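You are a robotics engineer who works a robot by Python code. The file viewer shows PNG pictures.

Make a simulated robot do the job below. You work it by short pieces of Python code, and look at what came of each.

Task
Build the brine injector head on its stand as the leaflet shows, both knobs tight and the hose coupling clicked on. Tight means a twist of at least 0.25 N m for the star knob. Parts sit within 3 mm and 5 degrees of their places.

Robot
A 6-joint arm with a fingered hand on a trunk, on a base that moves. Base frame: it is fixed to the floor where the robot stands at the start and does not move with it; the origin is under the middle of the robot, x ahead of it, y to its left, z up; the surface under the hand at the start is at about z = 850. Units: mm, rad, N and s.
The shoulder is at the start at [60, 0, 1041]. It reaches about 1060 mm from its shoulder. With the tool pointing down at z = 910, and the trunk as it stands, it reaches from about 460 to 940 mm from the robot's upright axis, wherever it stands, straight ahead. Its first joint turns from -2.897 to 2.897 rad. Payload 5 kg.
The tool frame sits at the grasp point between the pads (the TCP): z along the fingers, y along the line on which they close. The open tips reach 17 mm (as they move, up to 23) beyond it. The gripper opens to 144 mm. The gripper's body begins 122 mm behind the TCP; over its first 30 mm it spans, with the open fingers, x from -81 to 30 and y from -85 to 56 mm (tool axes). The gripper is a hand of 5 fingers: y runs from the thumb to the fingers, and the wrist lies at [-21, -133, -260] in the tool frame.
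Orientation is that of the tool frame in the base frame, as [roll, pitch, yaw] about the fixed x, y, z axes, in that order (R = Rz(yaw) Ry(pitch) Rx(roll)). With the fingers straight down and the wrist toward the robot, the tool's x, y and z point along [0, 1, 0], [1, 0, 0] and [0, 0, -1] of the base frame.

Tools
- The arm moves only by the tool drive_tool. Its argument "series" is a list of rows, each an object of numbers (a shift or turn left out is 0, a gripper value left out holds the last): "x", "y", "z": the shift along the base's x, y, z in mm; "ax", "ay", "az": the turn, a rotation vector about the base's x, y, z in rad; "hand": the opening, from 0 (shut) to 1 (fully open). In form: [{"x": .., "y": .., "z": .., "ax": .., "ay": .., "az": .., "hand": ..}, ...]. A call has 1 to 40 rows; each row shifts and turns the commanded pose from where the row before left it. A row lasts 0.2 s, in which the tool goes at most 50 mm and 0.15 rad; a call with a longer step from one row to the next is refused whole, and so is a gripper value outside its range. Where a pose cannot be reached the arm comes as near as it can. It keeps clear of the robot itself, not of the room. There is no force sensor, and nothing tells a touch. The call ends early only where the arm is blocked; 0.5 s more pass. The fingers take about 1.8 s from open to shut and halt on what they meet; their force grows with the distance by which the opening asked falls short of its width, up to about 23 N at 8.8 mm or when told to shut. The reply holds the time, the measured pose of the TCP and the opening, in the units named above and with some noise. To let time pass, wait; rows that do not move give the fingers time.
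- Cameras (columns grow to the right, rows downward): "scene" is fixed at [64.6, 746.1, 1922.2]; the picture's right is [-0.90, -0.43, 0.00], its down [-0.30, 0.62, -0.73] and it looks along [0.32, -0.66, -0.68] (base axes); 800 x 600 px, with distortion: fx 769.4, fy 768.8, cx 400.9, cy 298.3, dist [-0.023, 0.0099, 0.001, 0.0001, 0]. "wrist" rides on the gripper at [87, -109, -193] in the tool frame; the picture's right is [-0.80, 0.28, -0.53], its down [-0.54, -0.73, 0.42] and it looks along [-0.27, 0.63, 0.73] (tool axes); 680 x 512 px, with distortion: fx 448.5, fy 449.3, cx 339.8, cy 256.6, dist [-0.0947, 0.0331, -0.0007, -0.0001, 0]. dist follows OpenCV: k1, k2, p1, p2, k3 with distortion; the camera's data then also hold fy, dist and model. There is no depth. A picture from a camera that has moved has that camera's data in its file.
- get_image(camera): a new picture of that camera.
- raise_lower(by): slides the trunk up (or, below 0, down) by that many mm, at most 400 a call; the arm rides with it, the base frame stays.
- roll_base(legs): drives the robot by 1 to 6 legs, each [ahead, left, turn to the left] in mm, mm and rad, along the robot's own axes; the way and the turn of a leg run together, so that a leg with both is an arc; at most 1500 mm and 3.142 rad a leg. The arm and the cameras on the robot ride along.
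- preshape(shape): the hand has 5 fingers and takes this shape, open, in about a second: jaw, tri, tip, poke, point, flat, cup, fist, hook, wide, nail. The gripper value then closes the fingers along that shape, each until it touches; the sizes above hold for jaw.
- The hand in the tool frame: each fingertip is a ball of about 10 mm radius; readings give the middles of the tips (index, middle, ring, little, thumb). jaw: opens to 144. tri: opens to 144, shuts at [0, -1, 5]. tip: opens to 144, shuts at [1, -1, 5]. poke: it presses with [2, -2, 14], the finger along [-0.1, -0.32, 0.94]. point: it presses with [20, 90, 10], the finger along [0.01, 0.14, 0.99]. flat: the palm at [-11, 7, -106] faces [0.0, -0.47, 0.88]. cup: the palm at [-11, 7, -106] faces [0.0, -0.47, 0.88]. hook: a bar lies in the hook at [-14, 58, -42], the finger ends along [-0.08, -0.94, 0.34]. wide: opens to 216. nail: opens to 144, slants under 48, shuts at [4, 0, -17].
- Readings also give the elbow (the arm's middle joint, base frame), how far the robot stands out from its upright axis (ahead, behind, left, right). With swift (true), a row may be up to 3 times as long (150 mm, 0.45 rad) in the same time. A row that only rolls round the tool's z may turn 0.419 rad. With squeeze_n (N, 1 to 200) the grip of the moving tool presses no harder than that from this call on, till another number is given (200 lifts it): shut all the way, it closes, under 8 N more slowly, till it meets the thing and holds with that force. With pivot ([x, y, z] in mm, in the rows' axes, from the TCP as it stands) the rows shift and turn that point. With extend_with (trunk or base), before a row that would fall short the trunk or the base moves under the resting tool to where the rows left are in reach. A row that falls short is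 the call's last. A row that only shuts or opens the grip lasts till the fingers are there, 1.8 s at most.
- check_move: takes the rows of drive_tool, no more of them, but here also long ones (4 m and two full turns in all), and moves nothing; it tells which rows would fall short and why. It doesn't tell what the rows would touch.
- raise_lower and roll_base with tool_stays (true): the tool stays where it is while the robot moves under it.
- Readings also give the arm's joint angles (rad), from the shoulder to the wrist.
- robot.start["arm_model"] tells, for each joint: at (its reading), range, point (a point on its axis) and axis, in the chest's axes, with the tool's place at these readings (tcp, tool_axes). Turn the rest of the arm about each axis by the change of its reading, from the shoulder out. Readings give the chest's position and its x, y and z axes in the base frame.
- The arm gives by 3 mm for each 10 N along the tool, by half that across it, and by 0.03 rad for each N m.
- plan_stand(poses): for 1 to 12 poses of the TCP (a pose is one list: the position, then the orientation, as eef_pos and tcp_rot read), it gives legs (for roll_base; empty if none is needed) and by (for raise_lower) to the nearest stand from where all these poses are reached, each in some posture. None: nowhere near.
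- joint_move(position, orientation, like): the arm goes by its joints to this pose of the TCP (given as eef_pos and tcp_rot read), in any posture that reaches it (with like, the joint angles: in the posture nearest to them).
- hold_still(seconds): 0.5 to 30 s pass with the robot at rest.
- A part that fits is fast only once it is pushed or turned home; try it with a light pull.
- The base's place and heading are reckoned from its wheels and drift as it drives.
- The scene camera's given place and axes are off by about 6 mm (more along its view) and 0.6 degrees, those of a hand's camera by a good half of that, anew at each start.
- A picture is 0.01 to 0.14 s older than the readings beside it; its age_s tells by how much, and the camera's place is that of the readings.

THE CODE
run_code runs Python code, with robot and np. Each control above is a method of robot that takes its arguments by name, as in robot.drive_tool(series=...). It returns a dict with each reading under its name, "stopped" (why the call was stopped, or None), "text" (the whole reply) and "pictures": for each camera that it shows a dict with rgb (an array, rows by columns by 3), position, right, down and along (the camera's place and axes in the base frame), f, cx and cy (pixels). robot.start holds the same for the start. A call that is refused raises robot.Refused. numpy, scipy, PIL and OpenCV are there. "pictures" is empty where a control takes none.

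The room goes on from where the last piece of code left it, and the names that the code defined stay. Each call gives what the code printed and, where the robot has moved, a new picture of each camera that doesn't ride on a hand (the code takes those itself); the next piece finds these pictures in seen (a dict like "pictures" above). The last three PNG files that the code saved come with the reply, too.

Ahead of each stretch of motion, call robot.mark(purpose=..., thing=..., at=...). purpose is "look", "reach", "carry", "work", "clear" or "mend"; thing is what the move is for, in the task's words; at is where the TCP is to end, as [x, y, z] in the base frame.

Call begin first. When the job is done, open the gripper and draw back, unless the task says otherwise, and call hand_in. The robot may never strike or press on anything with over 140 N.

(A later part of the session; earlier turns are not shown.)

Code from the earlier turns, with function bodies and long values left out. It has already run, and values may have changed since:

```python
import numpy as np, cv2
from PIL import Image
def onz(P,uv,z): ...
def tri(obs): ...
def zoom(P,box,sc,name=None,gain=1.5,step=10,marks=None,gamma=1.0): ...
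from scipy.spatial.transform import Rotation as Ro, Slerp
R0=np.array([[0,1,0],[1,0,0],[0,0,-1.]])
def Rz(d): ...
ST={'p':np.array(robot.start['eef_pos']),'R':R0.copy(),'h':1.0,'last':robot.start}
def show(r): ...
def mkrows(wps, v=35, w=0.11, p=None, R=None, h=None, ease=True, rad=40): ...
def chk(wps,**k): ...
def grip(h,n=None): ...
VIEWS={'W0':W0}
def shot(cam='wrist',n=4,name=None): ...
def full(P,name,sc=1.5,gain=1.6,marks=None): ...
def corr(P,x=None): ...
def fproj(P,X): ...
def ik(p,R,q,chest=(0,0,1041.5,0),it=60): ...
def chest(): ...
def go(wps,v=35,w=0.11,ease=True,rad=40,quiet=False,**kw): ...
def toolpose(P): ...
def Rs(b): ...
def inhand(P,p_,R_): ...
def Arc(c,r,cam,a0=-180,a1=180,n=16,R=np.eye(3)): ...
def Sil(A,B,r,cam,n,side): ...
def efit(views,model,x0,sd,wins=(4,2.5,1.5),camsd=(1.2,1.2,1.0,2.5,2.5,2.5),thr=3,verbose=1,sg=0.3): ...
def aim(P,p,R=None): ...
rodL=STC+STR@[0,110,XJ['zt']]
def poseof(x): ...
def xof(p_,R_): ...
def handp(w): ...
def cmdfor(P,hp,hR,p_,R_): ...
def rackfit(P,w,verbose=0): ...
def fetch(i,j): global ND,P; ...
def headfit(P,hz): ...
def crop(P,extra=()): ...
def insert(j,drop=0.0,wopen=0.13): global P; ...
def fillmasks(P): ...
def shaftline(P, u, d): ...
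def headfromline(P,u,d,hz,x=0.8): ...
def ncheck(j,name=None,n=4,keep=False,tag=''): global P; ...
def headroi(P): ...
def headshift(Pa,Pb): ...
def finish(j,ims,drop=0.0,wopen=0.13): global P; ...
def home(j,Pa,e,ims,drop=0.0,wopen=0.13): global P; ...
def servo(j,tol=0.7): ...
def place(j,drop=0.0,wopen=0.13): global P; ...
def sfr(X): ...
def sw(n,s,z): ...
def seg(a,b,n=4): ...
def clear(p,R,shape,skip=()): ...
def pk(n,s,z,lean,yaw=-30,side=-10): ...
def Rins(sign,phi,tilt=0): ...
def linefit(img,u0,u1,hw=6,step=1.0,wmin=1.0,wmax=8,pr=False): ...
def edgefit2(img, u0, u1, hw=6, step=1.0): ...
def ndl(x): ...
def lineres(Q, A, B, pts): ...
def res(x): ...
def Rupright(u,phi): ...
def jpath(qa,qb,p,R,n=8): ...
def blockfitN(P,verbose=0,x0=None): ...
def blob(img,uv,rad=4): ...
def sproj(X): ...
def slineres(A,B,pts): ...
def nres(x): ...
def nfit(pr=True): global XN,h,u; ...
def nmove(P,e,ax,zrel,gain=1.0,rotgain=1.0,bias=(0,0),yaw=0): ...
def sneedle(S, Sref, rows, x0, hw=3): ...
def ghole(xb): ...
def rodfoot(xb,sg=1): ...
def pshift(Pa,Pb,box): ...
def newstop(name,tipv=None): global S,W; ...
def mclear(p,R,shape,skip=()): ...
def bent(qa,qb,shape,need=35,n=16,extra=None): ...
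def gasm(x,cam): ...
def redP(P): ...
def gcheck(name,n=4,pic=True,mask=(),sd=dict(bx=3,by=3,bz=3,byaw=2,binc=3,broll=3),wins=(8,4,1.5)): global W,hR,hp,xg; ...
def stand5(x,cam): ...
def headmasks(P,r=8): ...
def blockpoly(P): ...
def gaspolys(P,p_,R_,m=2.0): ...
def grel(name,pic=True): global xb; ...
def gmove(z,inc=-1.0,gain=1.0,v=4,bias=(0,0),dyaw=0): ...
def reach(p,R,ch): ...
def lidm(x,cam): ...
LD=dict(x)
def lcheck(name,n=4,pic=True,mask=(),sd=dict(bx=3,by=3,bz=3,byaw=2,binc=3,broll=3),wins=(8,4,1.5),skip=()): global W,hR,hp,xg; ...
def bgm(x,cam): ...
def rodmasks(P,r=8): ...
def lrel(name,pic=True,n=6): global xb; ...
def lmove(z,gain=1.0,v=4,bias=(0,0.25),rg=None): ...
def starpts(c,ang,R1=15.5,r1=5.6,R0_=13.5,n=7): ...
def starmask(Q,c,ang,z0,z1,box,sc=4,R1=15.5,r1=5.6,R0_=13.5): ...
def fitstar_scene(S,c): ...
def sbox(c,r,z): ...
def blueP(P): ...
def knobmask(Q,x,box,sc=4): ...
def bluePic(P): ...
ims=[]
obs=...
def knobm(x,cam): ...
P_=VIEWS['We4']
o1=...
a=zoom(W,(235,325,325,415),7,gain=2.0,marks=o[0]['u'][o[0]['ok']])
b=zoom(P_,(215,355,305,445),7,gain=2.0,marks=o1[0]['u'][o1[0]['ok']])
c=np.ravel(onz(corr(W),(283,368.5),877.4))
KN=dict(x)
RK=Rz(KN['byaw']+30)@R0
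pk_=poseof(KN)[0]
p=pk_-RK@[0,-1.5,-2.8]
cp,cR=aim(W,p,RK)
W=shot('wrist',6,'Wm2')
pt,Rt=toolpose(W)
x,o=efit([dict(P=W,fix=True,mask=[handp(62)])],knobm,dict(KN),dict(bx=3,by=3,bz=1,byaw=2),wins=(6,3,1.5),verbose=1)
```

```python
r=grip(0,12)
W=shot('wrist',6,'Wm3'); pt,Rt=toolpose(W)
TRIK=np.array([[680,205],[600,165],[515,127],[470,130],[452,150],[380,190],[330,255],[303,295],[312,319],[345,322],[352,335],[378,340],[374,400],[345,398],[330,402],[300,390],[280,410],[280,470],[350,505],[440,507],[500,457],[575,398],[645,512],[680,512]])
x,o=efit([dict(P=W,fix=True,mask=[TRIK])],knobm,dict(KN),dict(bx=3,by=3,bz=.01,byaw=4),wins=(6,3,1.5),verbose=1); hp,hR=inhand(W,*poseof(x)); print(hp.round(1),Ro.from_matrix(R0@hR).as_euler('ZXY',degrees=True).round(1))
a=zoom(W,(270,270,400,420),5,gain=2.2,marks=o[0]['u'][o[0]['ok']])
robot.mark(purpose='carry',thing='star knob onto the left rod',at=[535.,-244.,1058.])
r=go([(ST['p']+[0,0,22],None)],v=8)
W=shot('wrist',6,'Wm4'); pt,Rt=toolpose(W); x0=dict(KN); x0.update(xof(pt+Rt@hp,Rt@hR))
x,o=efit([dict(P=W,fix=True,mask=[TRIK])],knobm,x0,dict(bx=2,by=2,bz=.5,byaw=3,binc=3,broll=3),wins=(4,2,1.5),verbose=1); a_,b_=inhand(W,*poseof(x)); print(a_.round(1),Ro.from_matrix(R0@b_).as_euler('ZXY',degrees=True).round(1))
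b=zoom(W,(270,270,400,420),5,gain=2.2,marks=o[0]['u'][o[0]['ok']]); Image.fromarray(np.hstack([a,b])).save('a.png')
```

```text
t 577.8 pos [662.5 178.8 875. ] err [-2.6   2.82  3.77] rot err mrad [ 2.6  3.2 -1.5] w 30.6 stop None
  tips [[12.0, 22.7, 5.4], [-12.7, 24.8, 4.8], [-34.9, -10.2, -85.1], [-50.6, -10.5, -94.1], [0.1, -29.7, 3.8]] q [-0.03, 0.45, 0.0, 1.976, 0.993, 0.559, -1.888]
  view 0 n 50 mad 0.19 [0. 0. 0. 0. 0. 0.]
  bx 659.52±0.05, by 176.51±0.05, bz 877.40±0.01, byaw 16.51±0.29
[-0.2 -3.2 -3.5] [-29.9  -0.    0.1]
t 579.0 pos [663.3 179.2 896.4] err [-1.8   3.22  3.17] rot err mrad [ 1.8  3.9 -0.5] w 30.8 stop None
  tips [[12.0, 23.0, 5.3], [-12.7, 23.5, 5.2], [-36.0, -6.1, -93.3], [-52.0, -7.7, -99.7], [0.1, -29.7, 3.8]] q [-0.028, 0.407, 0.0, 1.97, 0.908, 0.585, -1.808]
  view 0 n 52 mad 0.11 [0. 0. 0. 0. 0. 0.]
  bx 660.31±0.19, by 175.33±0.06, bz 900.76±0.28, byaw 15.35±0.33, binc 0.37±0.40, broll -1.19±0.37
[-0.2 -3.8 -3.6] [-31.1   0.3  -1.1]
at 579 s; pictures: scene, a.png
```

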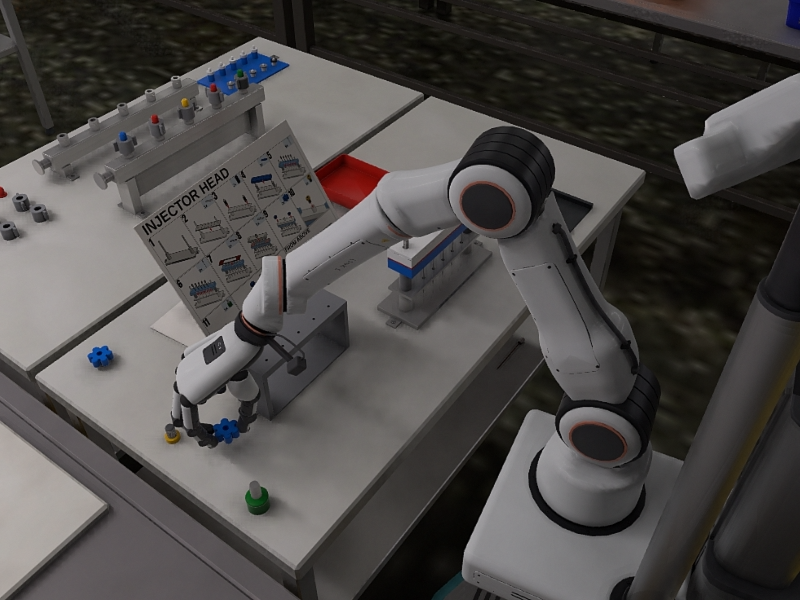

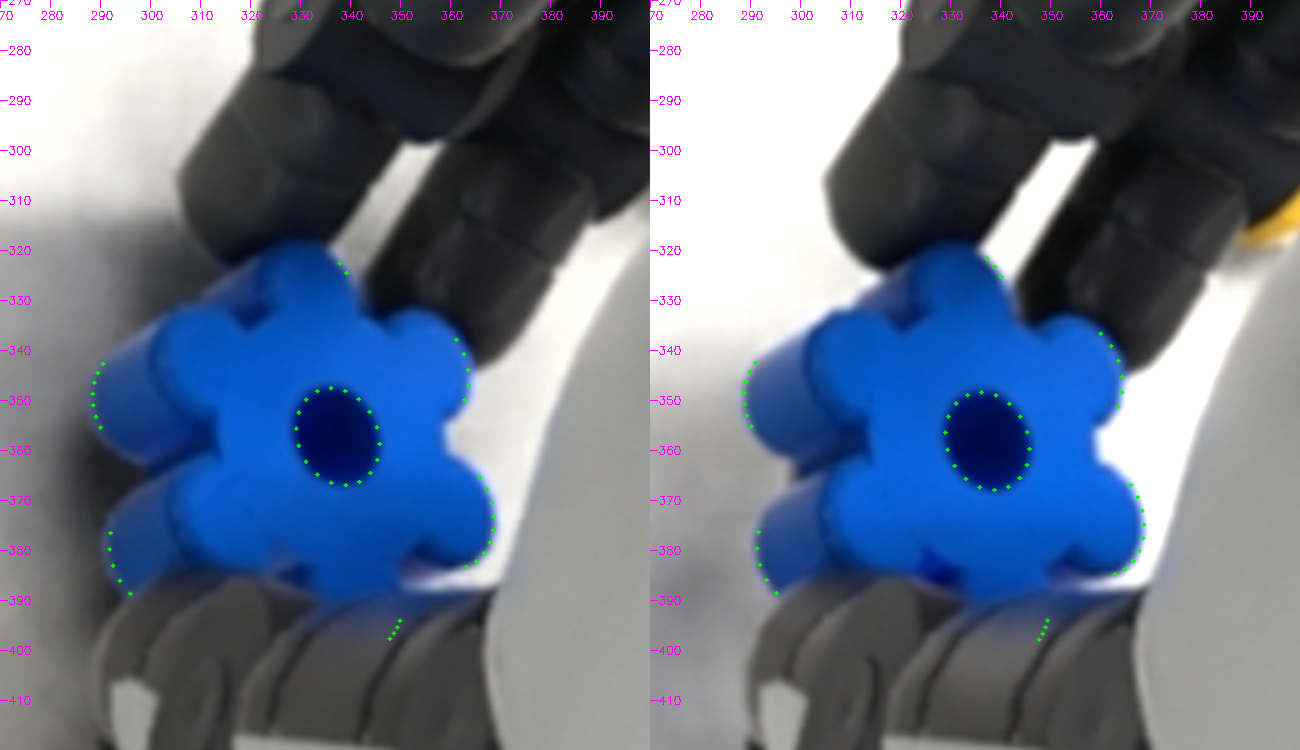

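```python
hp,hR=a_,np.diag([1,-1,-1.])@np.eye(3) if 0 else b_
hR=hR.copy(); DR=np.array([-3.6,6.6,0])
Rk=Rz(31.)   # knob upright, hand yaw about 62
cp,cR=cmdfor(W,hp,hR,np.r_[rodL[:2],1033.7+27+35]+DR,Rk)
wps=[(ST['p']+[-3,0,150],None),(np.r_[575,-80,cp[2]+25],cR),(cp,cR)]
rows,_,_,_=mkrows(wps,v=38,w=0.1,rad=60); t_=robot.check_move(series=rows)['text']; print(len(rows),t_[:80]); assert t_.startswith('every')
p=ST['p'].copy(); R=ST['R'].copy(); q=np.array(ST['last']['joint angles'])
for r_ in rows:
    p=p+[r_['x'],r_['y'],r_['z']]; R=Ro.from_rotvec([r_['ax'],r_['ay'],r_['az']]).as_matrix()@R; q,e=ik(p,R,q,chest(),it=80); print(p.round(),round(mclear(p,R,'tri')),end='; ')
print(q.round(2))
r=go(wps,v=38,w=0.1,rad=60)
W=shot('wrist',8,'Wm5'); full(W,'a.png',1.5,1.4); zoom(W,(230,290,400,450),6,'b.png',gain=1.8)
```

```text
17 every row is in reach
fingertips at the last pose, as now bent (base frame): [[5
[665. 176. 908.] 22; [664. 176. 946.] 37; [663. 176. 984.] 51; [ 661.  170. 1017.] 60; [ 655.  154. 1041.] 66; [ 645.  126. 1057.] 71; [ 633.   92. 1066.] 80; [ 622.   57. 1076.] 90; [ 610.   22. 1085.] 99; [ 598.  -13. 1095.] 108; [ 586.  -47. 1103.] 117; [ 576.  -83. 1107.] 121; [ 566. -119. 1107.] 116; [ 558. -155. 1102.] 85; [ 550. -191. 1096.] 57; [ 541. -228. 1090.] 42; [ 538. -243. 1088.] 40; [ 0.81  0.39  0.    1.47  0.01  1.84 -2.57]
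t 583.6 pos [ 535.3 -238.8 1093.1] err [-2.79  3.74  5.01] rot err mrad [1.9 4.4 2.3] w 31.4 stop None
  tips [[12.0, 23.0, 5.3], [-12.0, 24.7, 6.0], [-36.0, -6.1, -93.3], [-53.6, -7.9, -99.5], [1.4, -28.4, 4.8]] q [0.813, 0.374, 0.0, 1.48, 0.007, 1.847, -2.573]
at 584 s; pictures: scene, a.png, b.png
```

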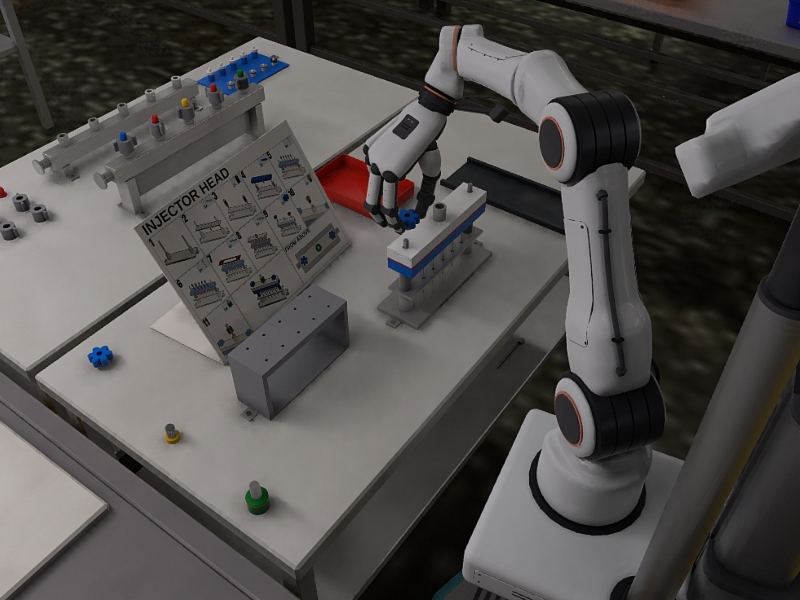

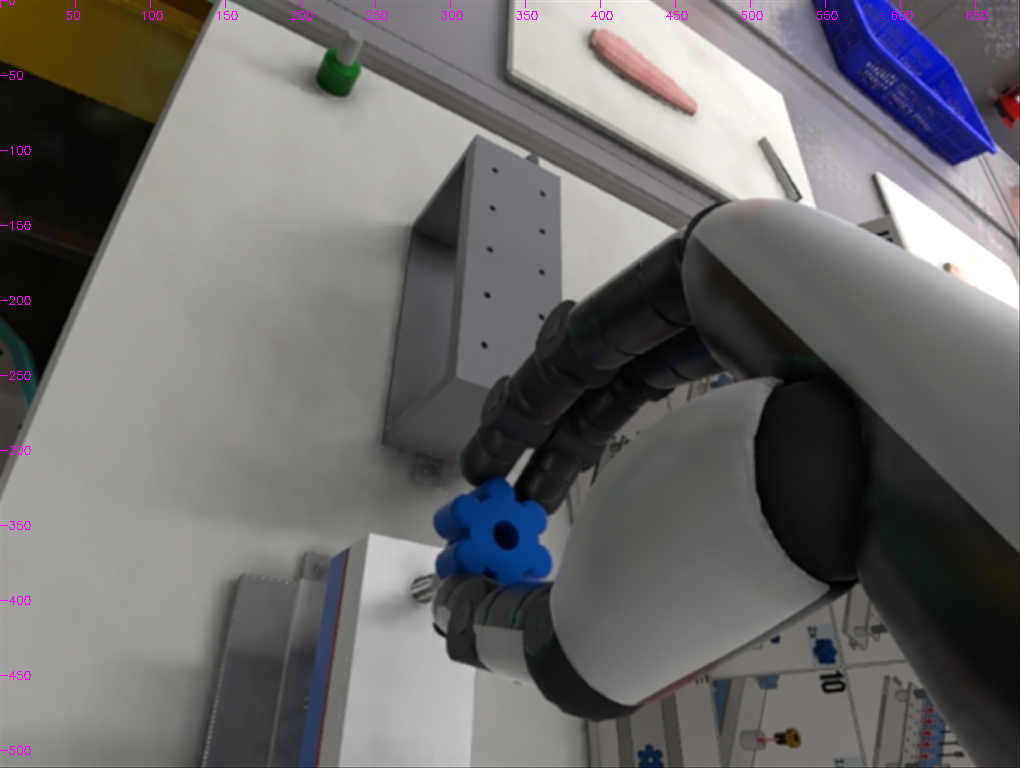

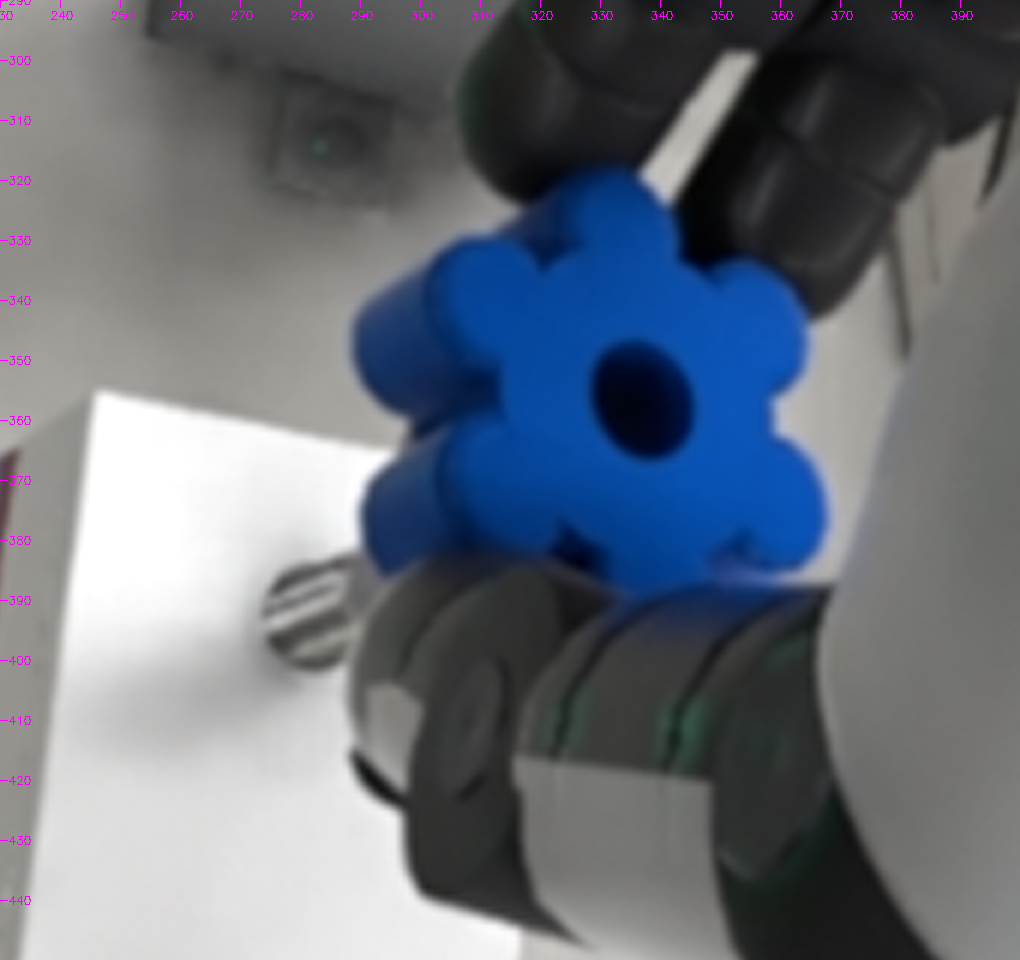

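```python
LS=dict(LD,bx=519.5,by=-357.5,bz=1015.5,byaw=-10.1,binc=0.,broll=0.)
def lidrod(x,cam):
    m=lidm(x,cam); p_,R_=poseof(x); Wd=lambda n,s,z:p_+R_@[n,s,z]
    for k,s in(('L',110),('R',-110)):
        n_,s_=x['rn'+k],s+x['rs'+k]
        m['big'+k]=Arc(Wd(0,s,0),x['rb'],cam,-80,80,10,R_)
        m['rtop'+k]=Arc(Wd(n_,s_,x['rz']),4.0,cam,115,245,8,R_)
        for sd_ in(-1,1): m['rod%s%d'%(k,sd_)]=Sil(Wd(n_,s_,7),Wd(n_,s_,x['rz']-2),4.9,cam,6,sd_)
    # near side's lower edge as seen from the robot's side only
    return m
LS.update(rnL=0.,rsL=0.,rnR=0.,rsR=0.,rz=18.2)
for k,w_ in(('Wl12',54),('Wm0',72)):
    P_=VIEWS[k]; x,o=efit([dict(P=P_,fix=True,mask=[handp(w_)],skip=('Ebot',))],lidrod,dict(LS),dict(bx=3,by=3,bz=1.5,byaw=.4,binc=.2,broll=.2,rnL=.7,rsL=.7,rz=1),wins=(5,2.5,1.5),verbose=1)
    c=fproj(corr(P_),poseof(x)[0]+poseof(x)[1]@[0,110,8])[0].round().astype(int); ims=[zoom(P_,(c[0]-25,c[1]-25,c[0]+25,c[1]+25),10,gain=1.3,marks=o[0]['u'][o[0]['ok']])] if k=='Wl12' else ims+[zoom(P_,(c[0]-25,c[1]-25,c[0]+25,c[1]+25),10,gain=1.3,marks=o[0]['u'][o[0]['ok']])]
Image.fromarray(np.hstack(ims)).save('b.png')
KNOBM=np.array([[680,205],[600,165],[515,127],[470,130],[452,150],[380,190],[330,255],[303,295],[305,322],[284,340],[285,400],[284,425],[295,445],[350,470],[380,490],[440,490],[500,457],[575,398],[645,512],[680,512]])
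x,o=efit([dict(P=W,fix=True,mask=[KNOBM],skip=('rtop','rod'))],lidrod,dict(LS,bx=516.,by=-351.),dict(bx=5,by=5,bz=1,byaw=1,binc=.2,broll=.2),wins=(10,5,2.5,1.5),verbose=1)
full(W,'a.png',1.5,1.4,marks=o[0]['u'][o[0]['ok']])
```

```text
view 0 n 112 mad 0.19 [0. 0. 0. 0. 0. 0.]
  bx 519.34±0.06, by -356.00±0.04, bz 1016.73±0.08, byaw -10.12±0.03, binc -0.15±0.06, broll 0.25±0.10, rnL -1.02±0.13, rsL -0.70±0.06, rz 18.43±0.15
  view 0 n 157 mad 0.2 [0. 0. 0. 0. 0. 0.]
  bx 520.72±0.08, by -356.53±0.05, bz 1015.17±0.21, byaw -9.91±0.05, binc 0.44±0.12, broll 0.09±0.10, rnL -0.64±0.34, rsL -0.27±0.10, rz 17.81±0.85
  view 0 n 47 mad 0.12 [0. 0. 0. 0. 0. 0.]
  bx 520.99±0.24, by -353.57±0.14, bz 1015.18±0.49, byaw -9.77±0.10, binc 0.00±0.19, broll 0.17±0.13
at 584 s; pictures: b.png, a.png
```

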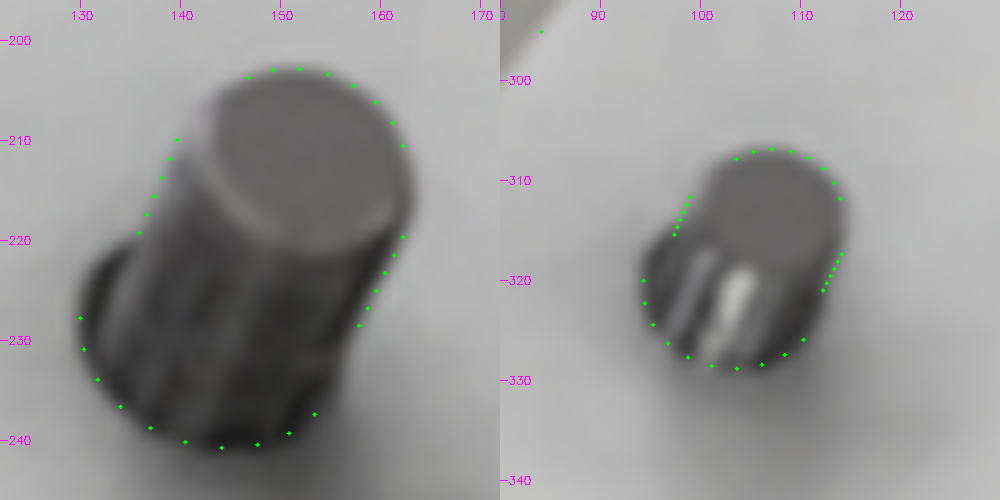

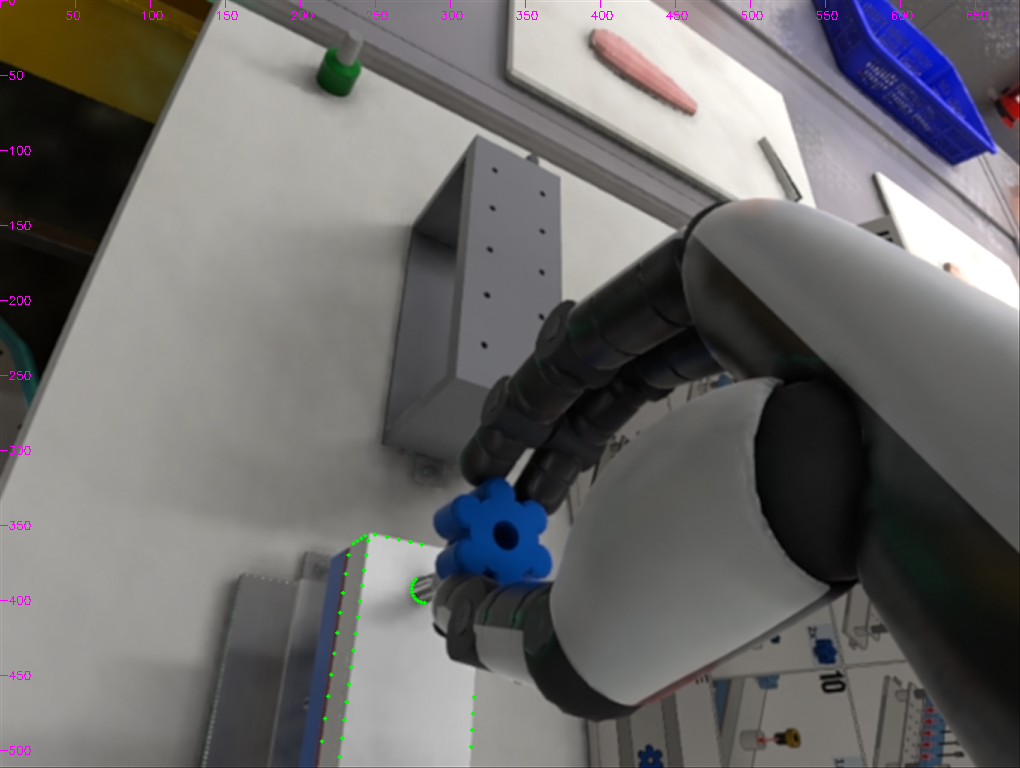

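```python
LS.update(bx=521.,by=-353.6,bz=1015.4,byaw=-9.9,rnL=-0.6,rsL=-0.45,rnR=0.,rsR=-0.45)
KH=27.0
def rodtop(x,k): p_,R_=poseof(dict(x,binc=0,broll=0)); return p_+R_@[x['rn'+k],(110 if k=='L' else -110)+x['rs'+k],18.2]
def kcheck(name,k='L',n=6,pic=True,sdz=0.3,lid=True,skip=('rtop','rod','big'),wins=(4,2,1.5)):
    global W,hp,hR,xk,xl
    W=shot('wrist',n,name); pt,Rt=toolpose(W); x0=dict(KN); x0.update(xof(pt+Rt@hp,Rt@hR))
    xk,o=efit([dict(P=W,fix=True,mask=[TRIK])],knobm,x0,dict(bx=2,by=2,bz=sdz,byaw=4,binc=2,broll=2),wins=wins,verbose=0); hp,hR=inhand(W,*poseof(xk)); pk_,Rk_=poseof(xk); u_=o[0]['u'][o[0]['ok']]
    if lid:
        xl,ol=efit([dict(P=W,fix=True,mask=[KNOBM],skip=skip)],lidrod,dict(LS),dict(bx=3,by=3,bz=0.8,byaw=.5,binc=.2,broll=.2),wins=(7,3,1.5),verbose=0); u_=np.vstack([u_,ol[0]['u'][ol[0]['ok']]])
    else: xl=LS
    e=pk_+Rk_@[0,0,-KH]-rodtop(xl,k)
    print(' hub-rod',e.round(2),'tilt',np.degrees(Rk_[:2,2]).round(1),'in hand',hp.round(1),Ro.from_matrix(R0@hR).as_euler('ZXY',degrees=True).round(1),'lid',[round(float(xl[q]),1) for q in('bx','by','bz','byaw')],len(u_))
    if pic: zoom(W,(200,280,420,480),5,'a.png',gain=1.6,marks=u_,step=20)
    return e
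TRIK=np.array([[680,205],[600,165],[515,127],[470,130],[452,150],[380,190],[330,255],[303,295],[312,319],[345,322],[352,335],[378,340],[374,385],[345,385],[330,382],[300,383],[280,410],[280,470],[350,505],[440,507],[500,457],[575,398],[645,512],[680,512]])
e=kcheck('Wm5',skip=('rtop','rod'))
```

```text
Traceback (most recent call last):
  File "code278", line 16, in <module>
    e=kcheck('Wm5',skip=('rtop','rod'))
  File "code278", line 7, in kcheck
    xk,o=efit([dict(P=W,fix=True,mask=[TRIK])],knobm,x0,dict(bx=2,by=2,bz=sdz,byaw=4,binc=2,broll=2),wins=wins,verbose=0); hp,hR=inhand(W,*poseof(xk)); pk_,Rk_=poseof(xk); u_=o[0]['u'][o[0]['ok']]
         ~~~~^^^^^^^^^^^^^^^^^^^^^^^^^^^^^^^^^^^^^^^^^^^^^^^^^^^^^^^^^^^^^^^^^^^^^^^^^^^^^^^^^^^^^^^^^^^^^^^^^^^^^^^^^^^^
IndexError: boolean index did not match indexed array along axis 0; size of axis is 84 but size of corresponding boolean axis is 75
at 584 s; pictures: none, as the robot has not moved
```

```python
def knobm(x,cam):
    p_,R_=poseof(x); m={}; az=x['az']
    for k in range(6):
        c=x['R1']*np.r_[np.cos(k*np.pi/3),np.sin(k*np.pi/3),0]; rel=(60*k-az+180)%360-180
        if abs(rel)>55: m['top%d'%k]=Arc(p_+R_@(c-[0,0,x['ft']]),x['r1'],cam,*((max(rel-75,80),rel+75) if rel>0 else (rel-75,min(rel+75,-80))),9,R_)
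        if abs(rel)<100: m['bot%d'%k]=Arc(p_+R_@(c-[0,0,x['bt']]),x['r1'],cam,max(rel-55,-75),min(rel+55,75),7,R_)
    m['bore']=Arc(p_,x['rb'],cam,-180,180,18,R_); return m
def withaz(x,P):
    p_,R_=poseof(x); cl=(P['position']-p_)@R_; return dict(x,az=float(np.degrees(np.arctan2(cl[1],cl[0]))))
def kcheck(name,k='L',n=6,pic=True,sdz=0.3,lid=True,skip=('rtop','rod','big'),wins=(4,2,1.5)):
    global W,hp,hR,xk,xl
    W=shot('wrist',n,name); pt,Rt=toolpose(W); x0=dict(KN); x0.update(xof(pt+Rt@hp,Rt@hR))
    xk,o=efit([dict(P=W,fix=True,mask=[TRIK])],knobm,withaz(x0,W),dict(bx=2,by=2,bz=sdz,byaw=4,binc=2,broll=2),wins=wins,verbose=0); hp,hR=inhand(W,*poseof(xk)); pk_,Rk_=poseof(xk); u_=o[0]['u'][o[0]['ok']]
    if lid:
        xl,ol=efit([dict(P=W,fix=True,mask=[KNOBM],skip=skip)],lidrod,dict(LS),dict(bx=3,by=3,bz=0.8,byaw=.5,binc=.2,broll=.2),wins=(7,3,1.5),verbose=0); u_=np.vstack([u_,ol[0]['u'][ol[0]['ok']]])
    else: xl=LS
    e=pk_+Rk_@[0,0,-KH]-rodtop(xl,k)
    print(' hub-rod',e.round(2),'tilt',np.degrees(Rk_[:2,2]).round(1),'in hand',hp.round(1),Ro.from_matrix(R0@hR).as_euler('ZXY',degrees=True).round(1),'lid',[round(float(xl[q]),1) for q in('bx','by','bz','byaw')],len(u_))
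    if pic: zoom(W,(200,280,420,480),5,'a.png',gain=1.6,marks=u_,step=20)
    return e
e=kcheck('Wm5',skip=('rtop','rod'))
```

```text
hub-rod [-6.78  3.67 36.45] tilt [0.6 1.1] in hand [ 0.4 -3.3 -3.8] [-34.3  -0.4  -0.1] lid [521.0, -353.6, 1015.1, -9.8] 94
at 584 s; pictures: a.png
```

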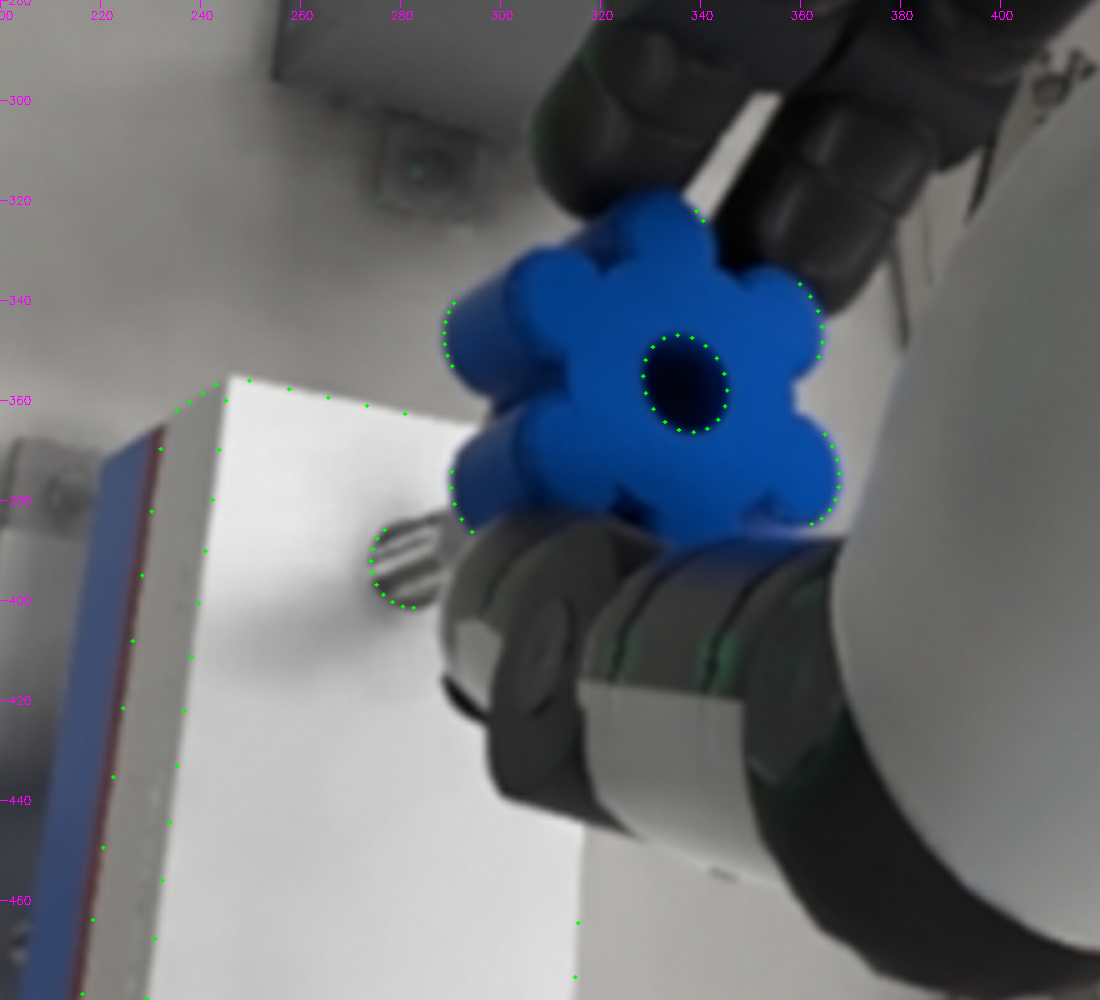

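```python
def kmove(e,z,gain=1.0,v=8,rg=0.7):
    pk_,Rk_=poseof(xk); hub=pk_+Rk_@[0,0,-KH]; M=Ro.from_rotvec(rg*np.cross(Rk_[:,2],[0,0,1])).as_matrix(); nh=hub-np.r_[gain*e[:2],e[2]-z]
    return go([cmdfor(W,hp,hR,nh+M@Rk_@[0,0,KH],M@Rk_)],v=v,w=0.03,quiet=True)
r=kmove(e,5); e=kcheck('Wm6')
S=shot('scene',16,'Sm6'); zoom(S,(380,205,435,265),14,'b.png',gain=1.5,step=5)
```

```text
hub-rod [ 2.5  -0.67  4.73] tilt [-0.2  0. ] in hand [ 0.1 -3.5 -3.8] [-33.3  -0.1  -0.3] lid [519.8, -354.1, 1014.8, -10.0] 92
at 585 s; pictures: scene, a.png, b.png
```

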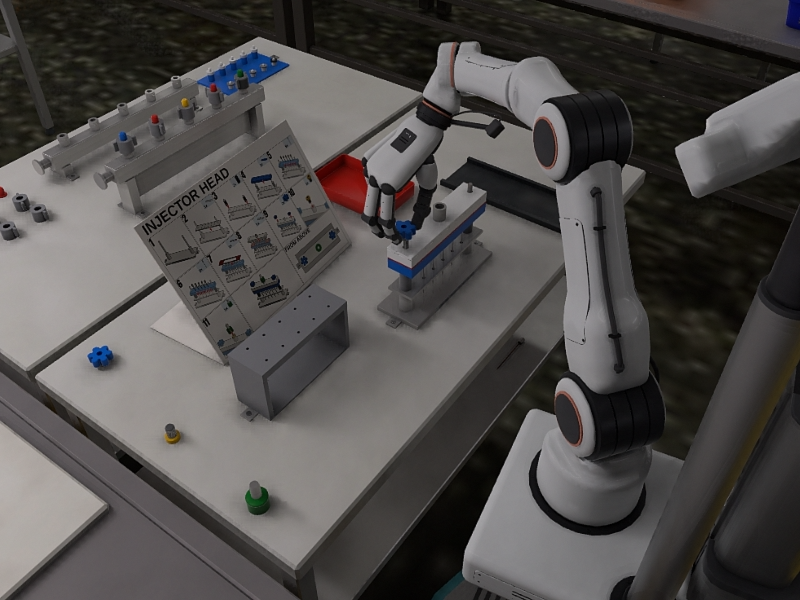

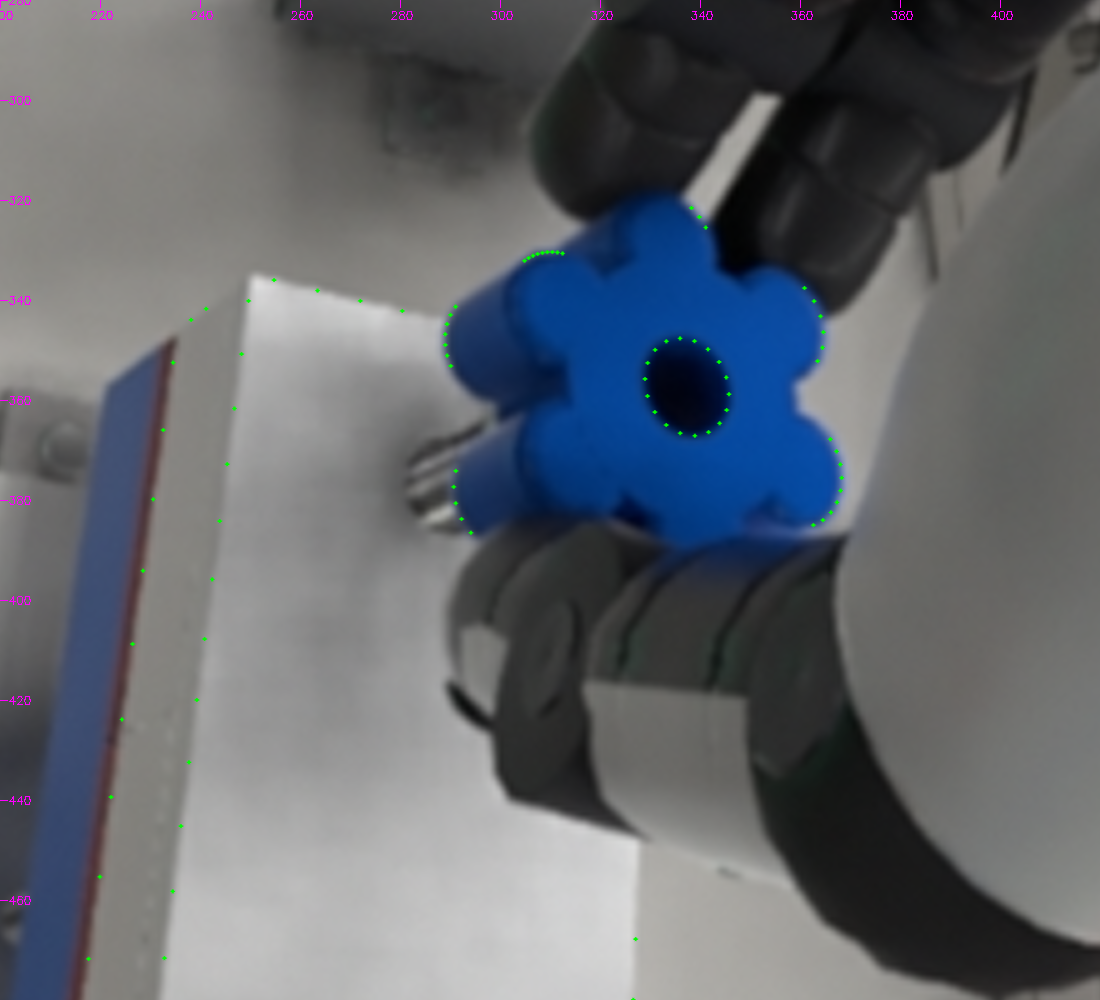

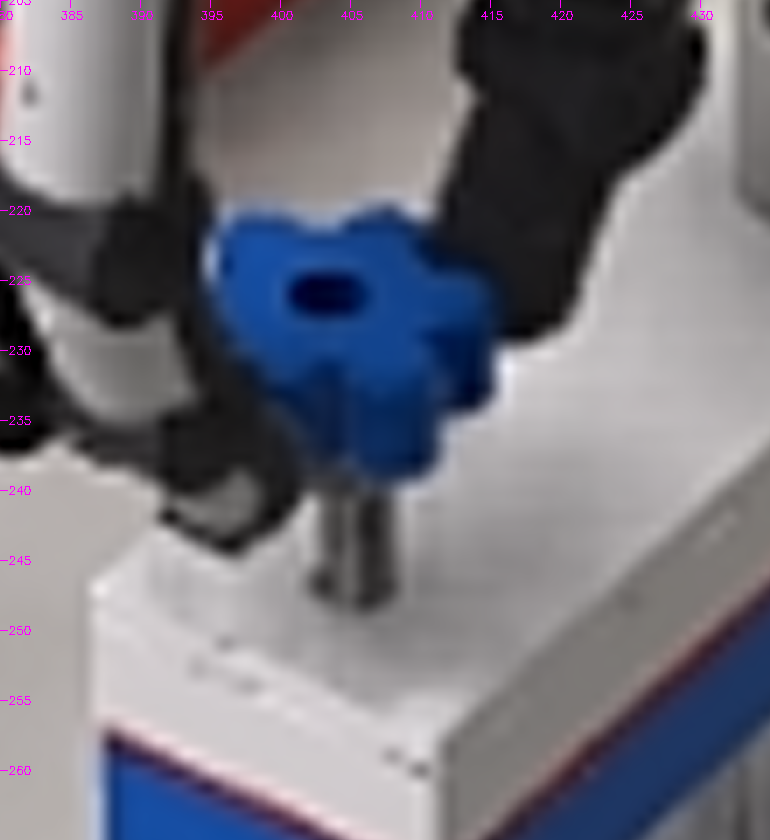

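```python
import inspect
robot.mark(purpose='carry',thing='star knob',at=[540.5,-244,1058])
kmove(e,2.0,gain=0.8)
e=kcheck('Wm7')
```

```text
hub-rod [ 0.59 -0.35  2.26] tilt [-0.3 -0.2] in hand [ 0.  -3.5 -3.7] [-33.1   0.   -0.5] lid [520.6, -354.2, 1015.6, -9.9] 79
at 586 s; pictures: scene, a.png
```

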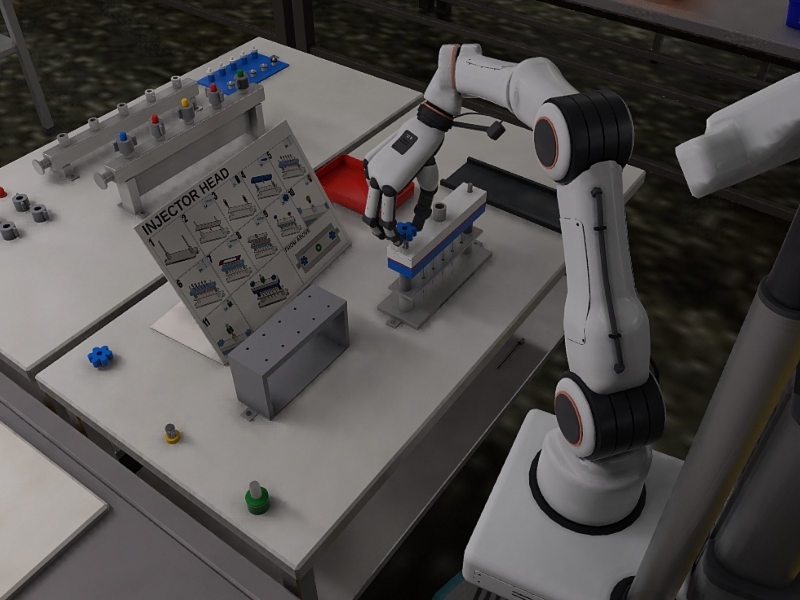

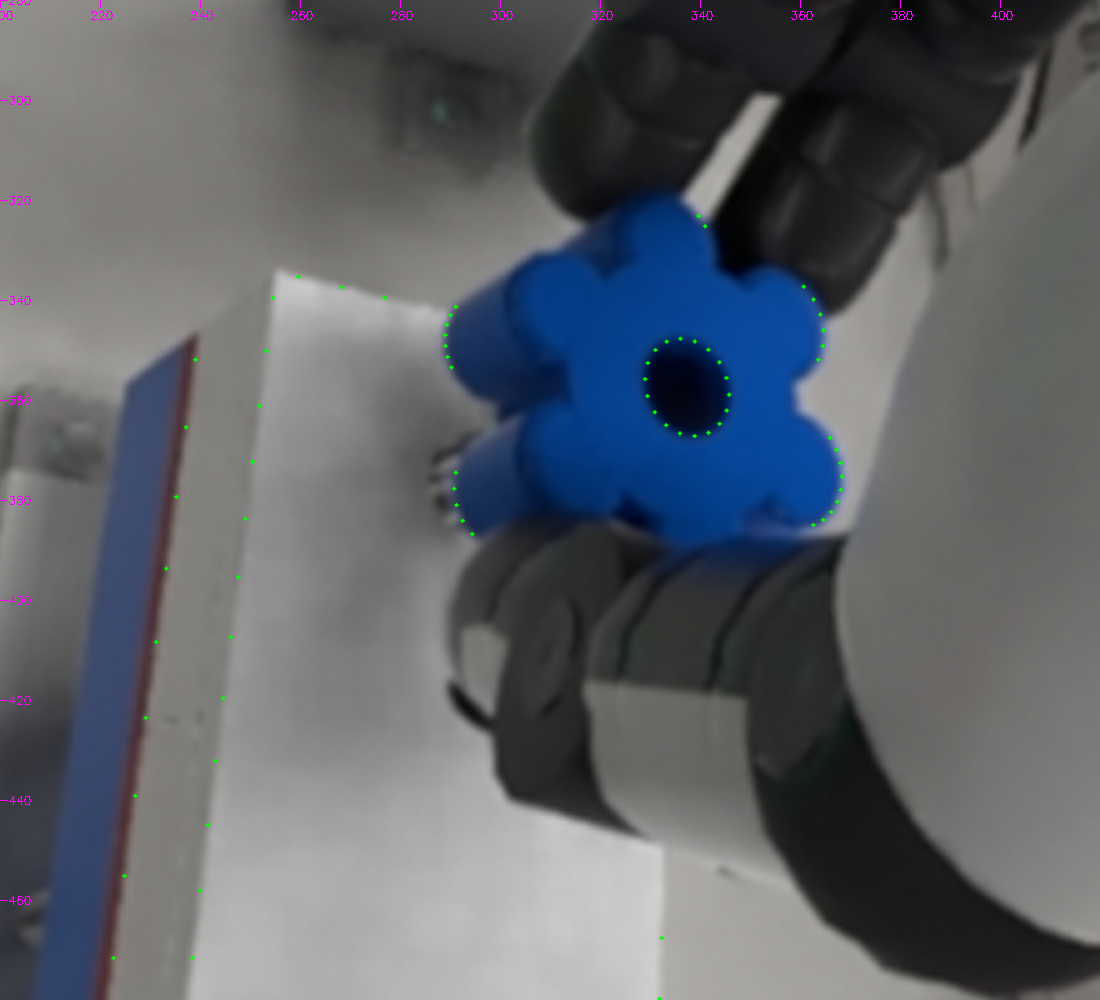

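```python
z0=ST['last']['eef_pos'][2]; c0=ST['p'][2]
r=kmove(e,-2.0,gain=0.6,v=3)
print('cmd dz',ST['p'][2]-c0,'meas dz',r['eef_pos'][2]-z0, np.array(r['eef_pos'])-ST['p'])
e=kcheck('Wm8',sdz=1.0)
S=shot('scene',6); zoom(S,(375,205,440,265),14,'b.png',gain=1.8)
```

```text
!! far from the aim: t: 586.6
eef_pos: [541.1, -244.0, 1058.2]
tcp_rot: [-3.131, -0.005, 2.656]
width: 30.4
shape: tri
fingertips: [[12.1, 22.6, 6.4], [-11.6, 24.0, 4.9], [-36.0, -6.1, -93.3], [-53.6, -7.9, -99.5], [-0.5, -28.8, 3.7]]
joint angles: [0.812, 0.421, 0.0, 1.503, 0.052, 1.77, -2.574]
elbow: [221.9, -82.3, 14 ... a turn about the tool's z of: [1.396, -0.349]
trunk travel left (down, up): [-526.0, 64.0]
robot x, y, heading: [32.0, 49.1, 0.009]
stands out: [596.0, 319.0, 319.0, 486.0]
chest position: [35.6, 45.0, 1117.3]
chest axes: [[0.9999, 0.0114, -0.0005], [-0.0114, 0.9999, 0.0006], [0.0005, -0.0006, 1.0]]
cmd dz 4.232916258235946 meas dz -0.7000000000000455 [0. 0. 0.]
 hub-rod [ 0.64 -0.25  2.38] tilt [ 0.9 -0. ] in hand [-0.2 -3.6 -4.4] [-33.    0.4   0.2] lid [522.0, -354.5, 1015.8, -9.9] 80
at 587 s; pictures: scene, a.png, b.png
```

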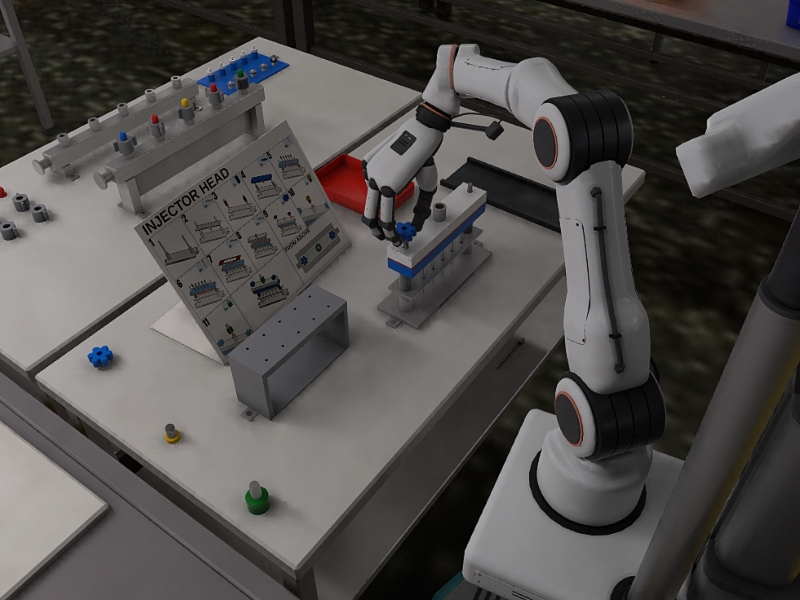

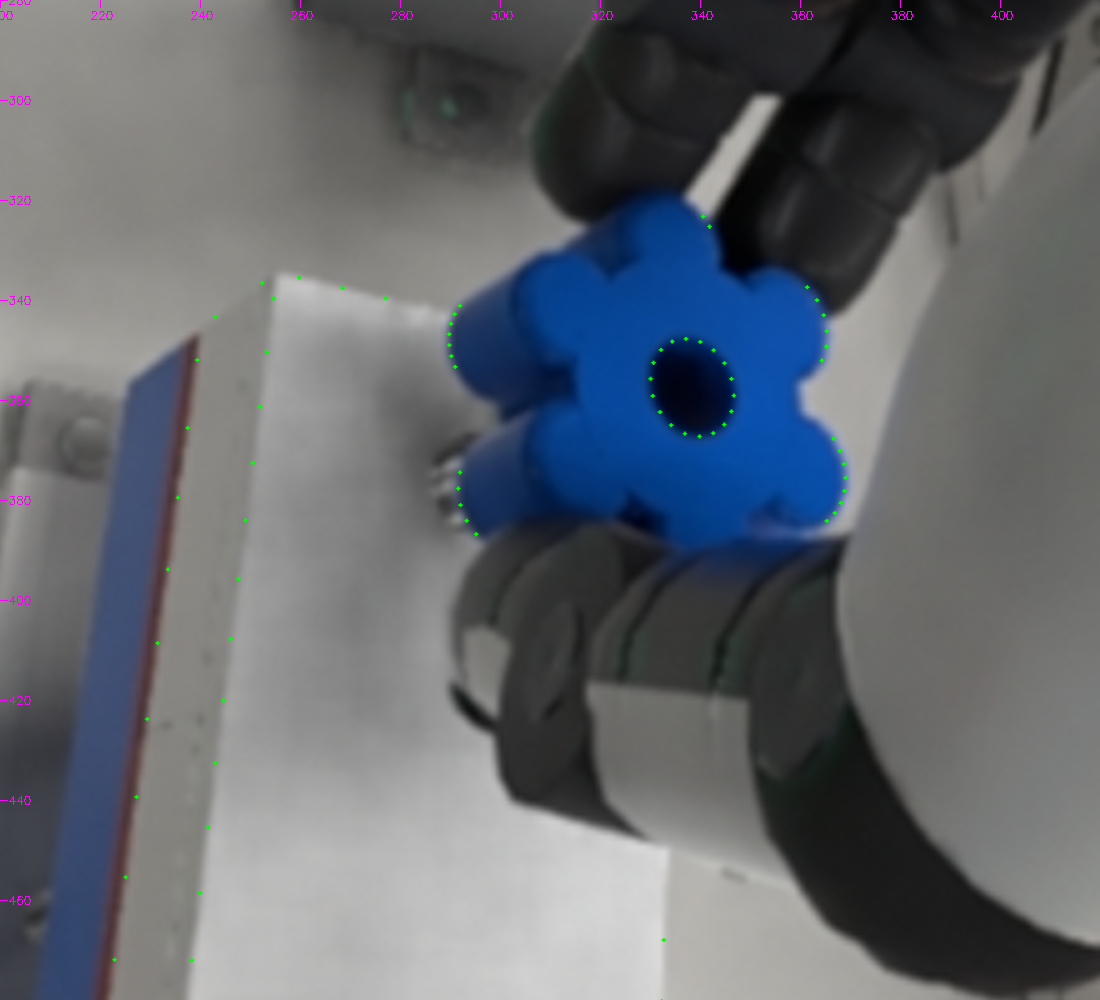

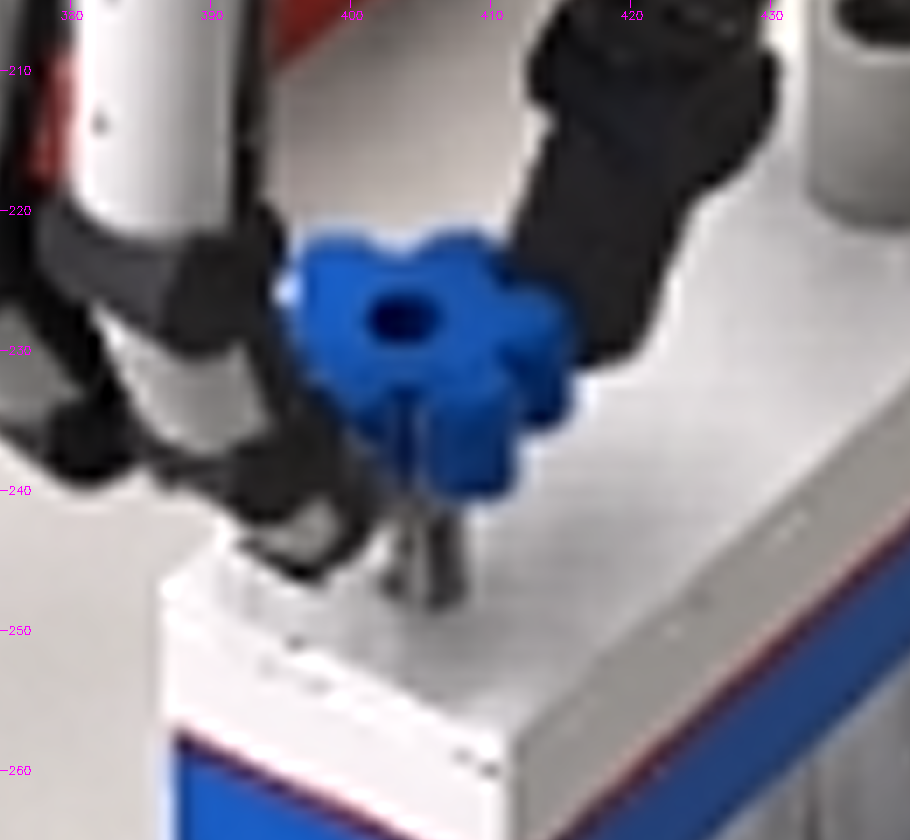

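```python
W7=VIEWS['Wm7']; pc,Rc=W7['cmd']
M=Ro.from_rotvec(0.7*np.cross([np.radians(-0.3),np.radians(-0.2),1],[0,0,1])).as_matrix()
ST['p']=pc+np.array([-0.35,0.21,-4.26]); ST['R']=M@Rc
W['cmd']=(ST['p'].copy(),ST['R'].copy())
show(ST['last'])
print(Ro.from_matrix(ST['R']@R0.T).as_euler('ZYX',degrees=True))
def twist(ang,dz=0,step=0.3,hpk=None):
    hpk=hp if hpk is None else hpk
    c=ST['p']+ST['R']@hpk; n=int(np.ceil(abs(ang)/10)); wp=[]
    for i in range(1,n+1):
        Rn=Rz(ang*i/n)@ST['R']; wp.append((c+[0,0,dz*i/n]-Rn@hpk,Rn))
    return wp
wp=twist(-240)
chk(wp,v=35,w=0.15,rad=0)
for p_,R_ in wp[::3]+[wp[-1]]: print(round(Ro.from_matrix(R_@R0.T).as_euler('ZYX',degrees=True)[0]),clear(p_+[0,0,-10],R_,'tri',skip=('lid',)))
```

```text
t 586.6 pos [ 541.1 -244.  1058.2] err [-1.32  1.78  8.49] rot err mrad [-3.7  1.  -0.7] w 30.4 stop None
  tips [[12.1, 22.6, 6.4], [-11.6, 24.0, 4.9], [-36.0, -6.1, -93.3], [-53.6, -7.9, -99.5], [-0.5, -28.8, 3.7]] q [0.812, 0.421, 0.0, 1.503, 0.052, 1.77, -2.574]
[62.22  0.39  0.34]
30 every row is in reach
fingertips at the last pose, as now bent (base frame): [[513.0, -260.0, 1048.0], [511.0, -236.0, 1049.0], [539.0, -211.0, 1147.0], [540.0, -193.0, 1154.0], [565.0, -246.0, 1050.0]]
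52 {'rodLt': -1, 'heads': 24, 'block': 35, 'rodL': 58}
22 {'rodLt': -2, 'heads': 29, 'block': 36, 'rodL': 58}
-8 {'rodLt': 0, 'heads': 28, 'block': 35, 'port': 54}
-38 {'rodLt': -1, 'heads': 21, 'block': 35, 'port': 50}
-68 {'rodLt': 2, 'heads': 19, 'block': 35, 'port': 46}
-98 {'rodLt': 4, 'heads': 20, 'block': 35, 'port': 44}
-128 {'rodLt': 4, 'heads': 19, 'block': 35, 'port': 51}
-158 {'rodLt': 4, 'heads': 21, 'block': 35, 'rodL': 58}
-178 {'rodLt': 5, 'heads': 24, 'block': 35, 'rodL': 58}
at 587 s; pictures: scene
```

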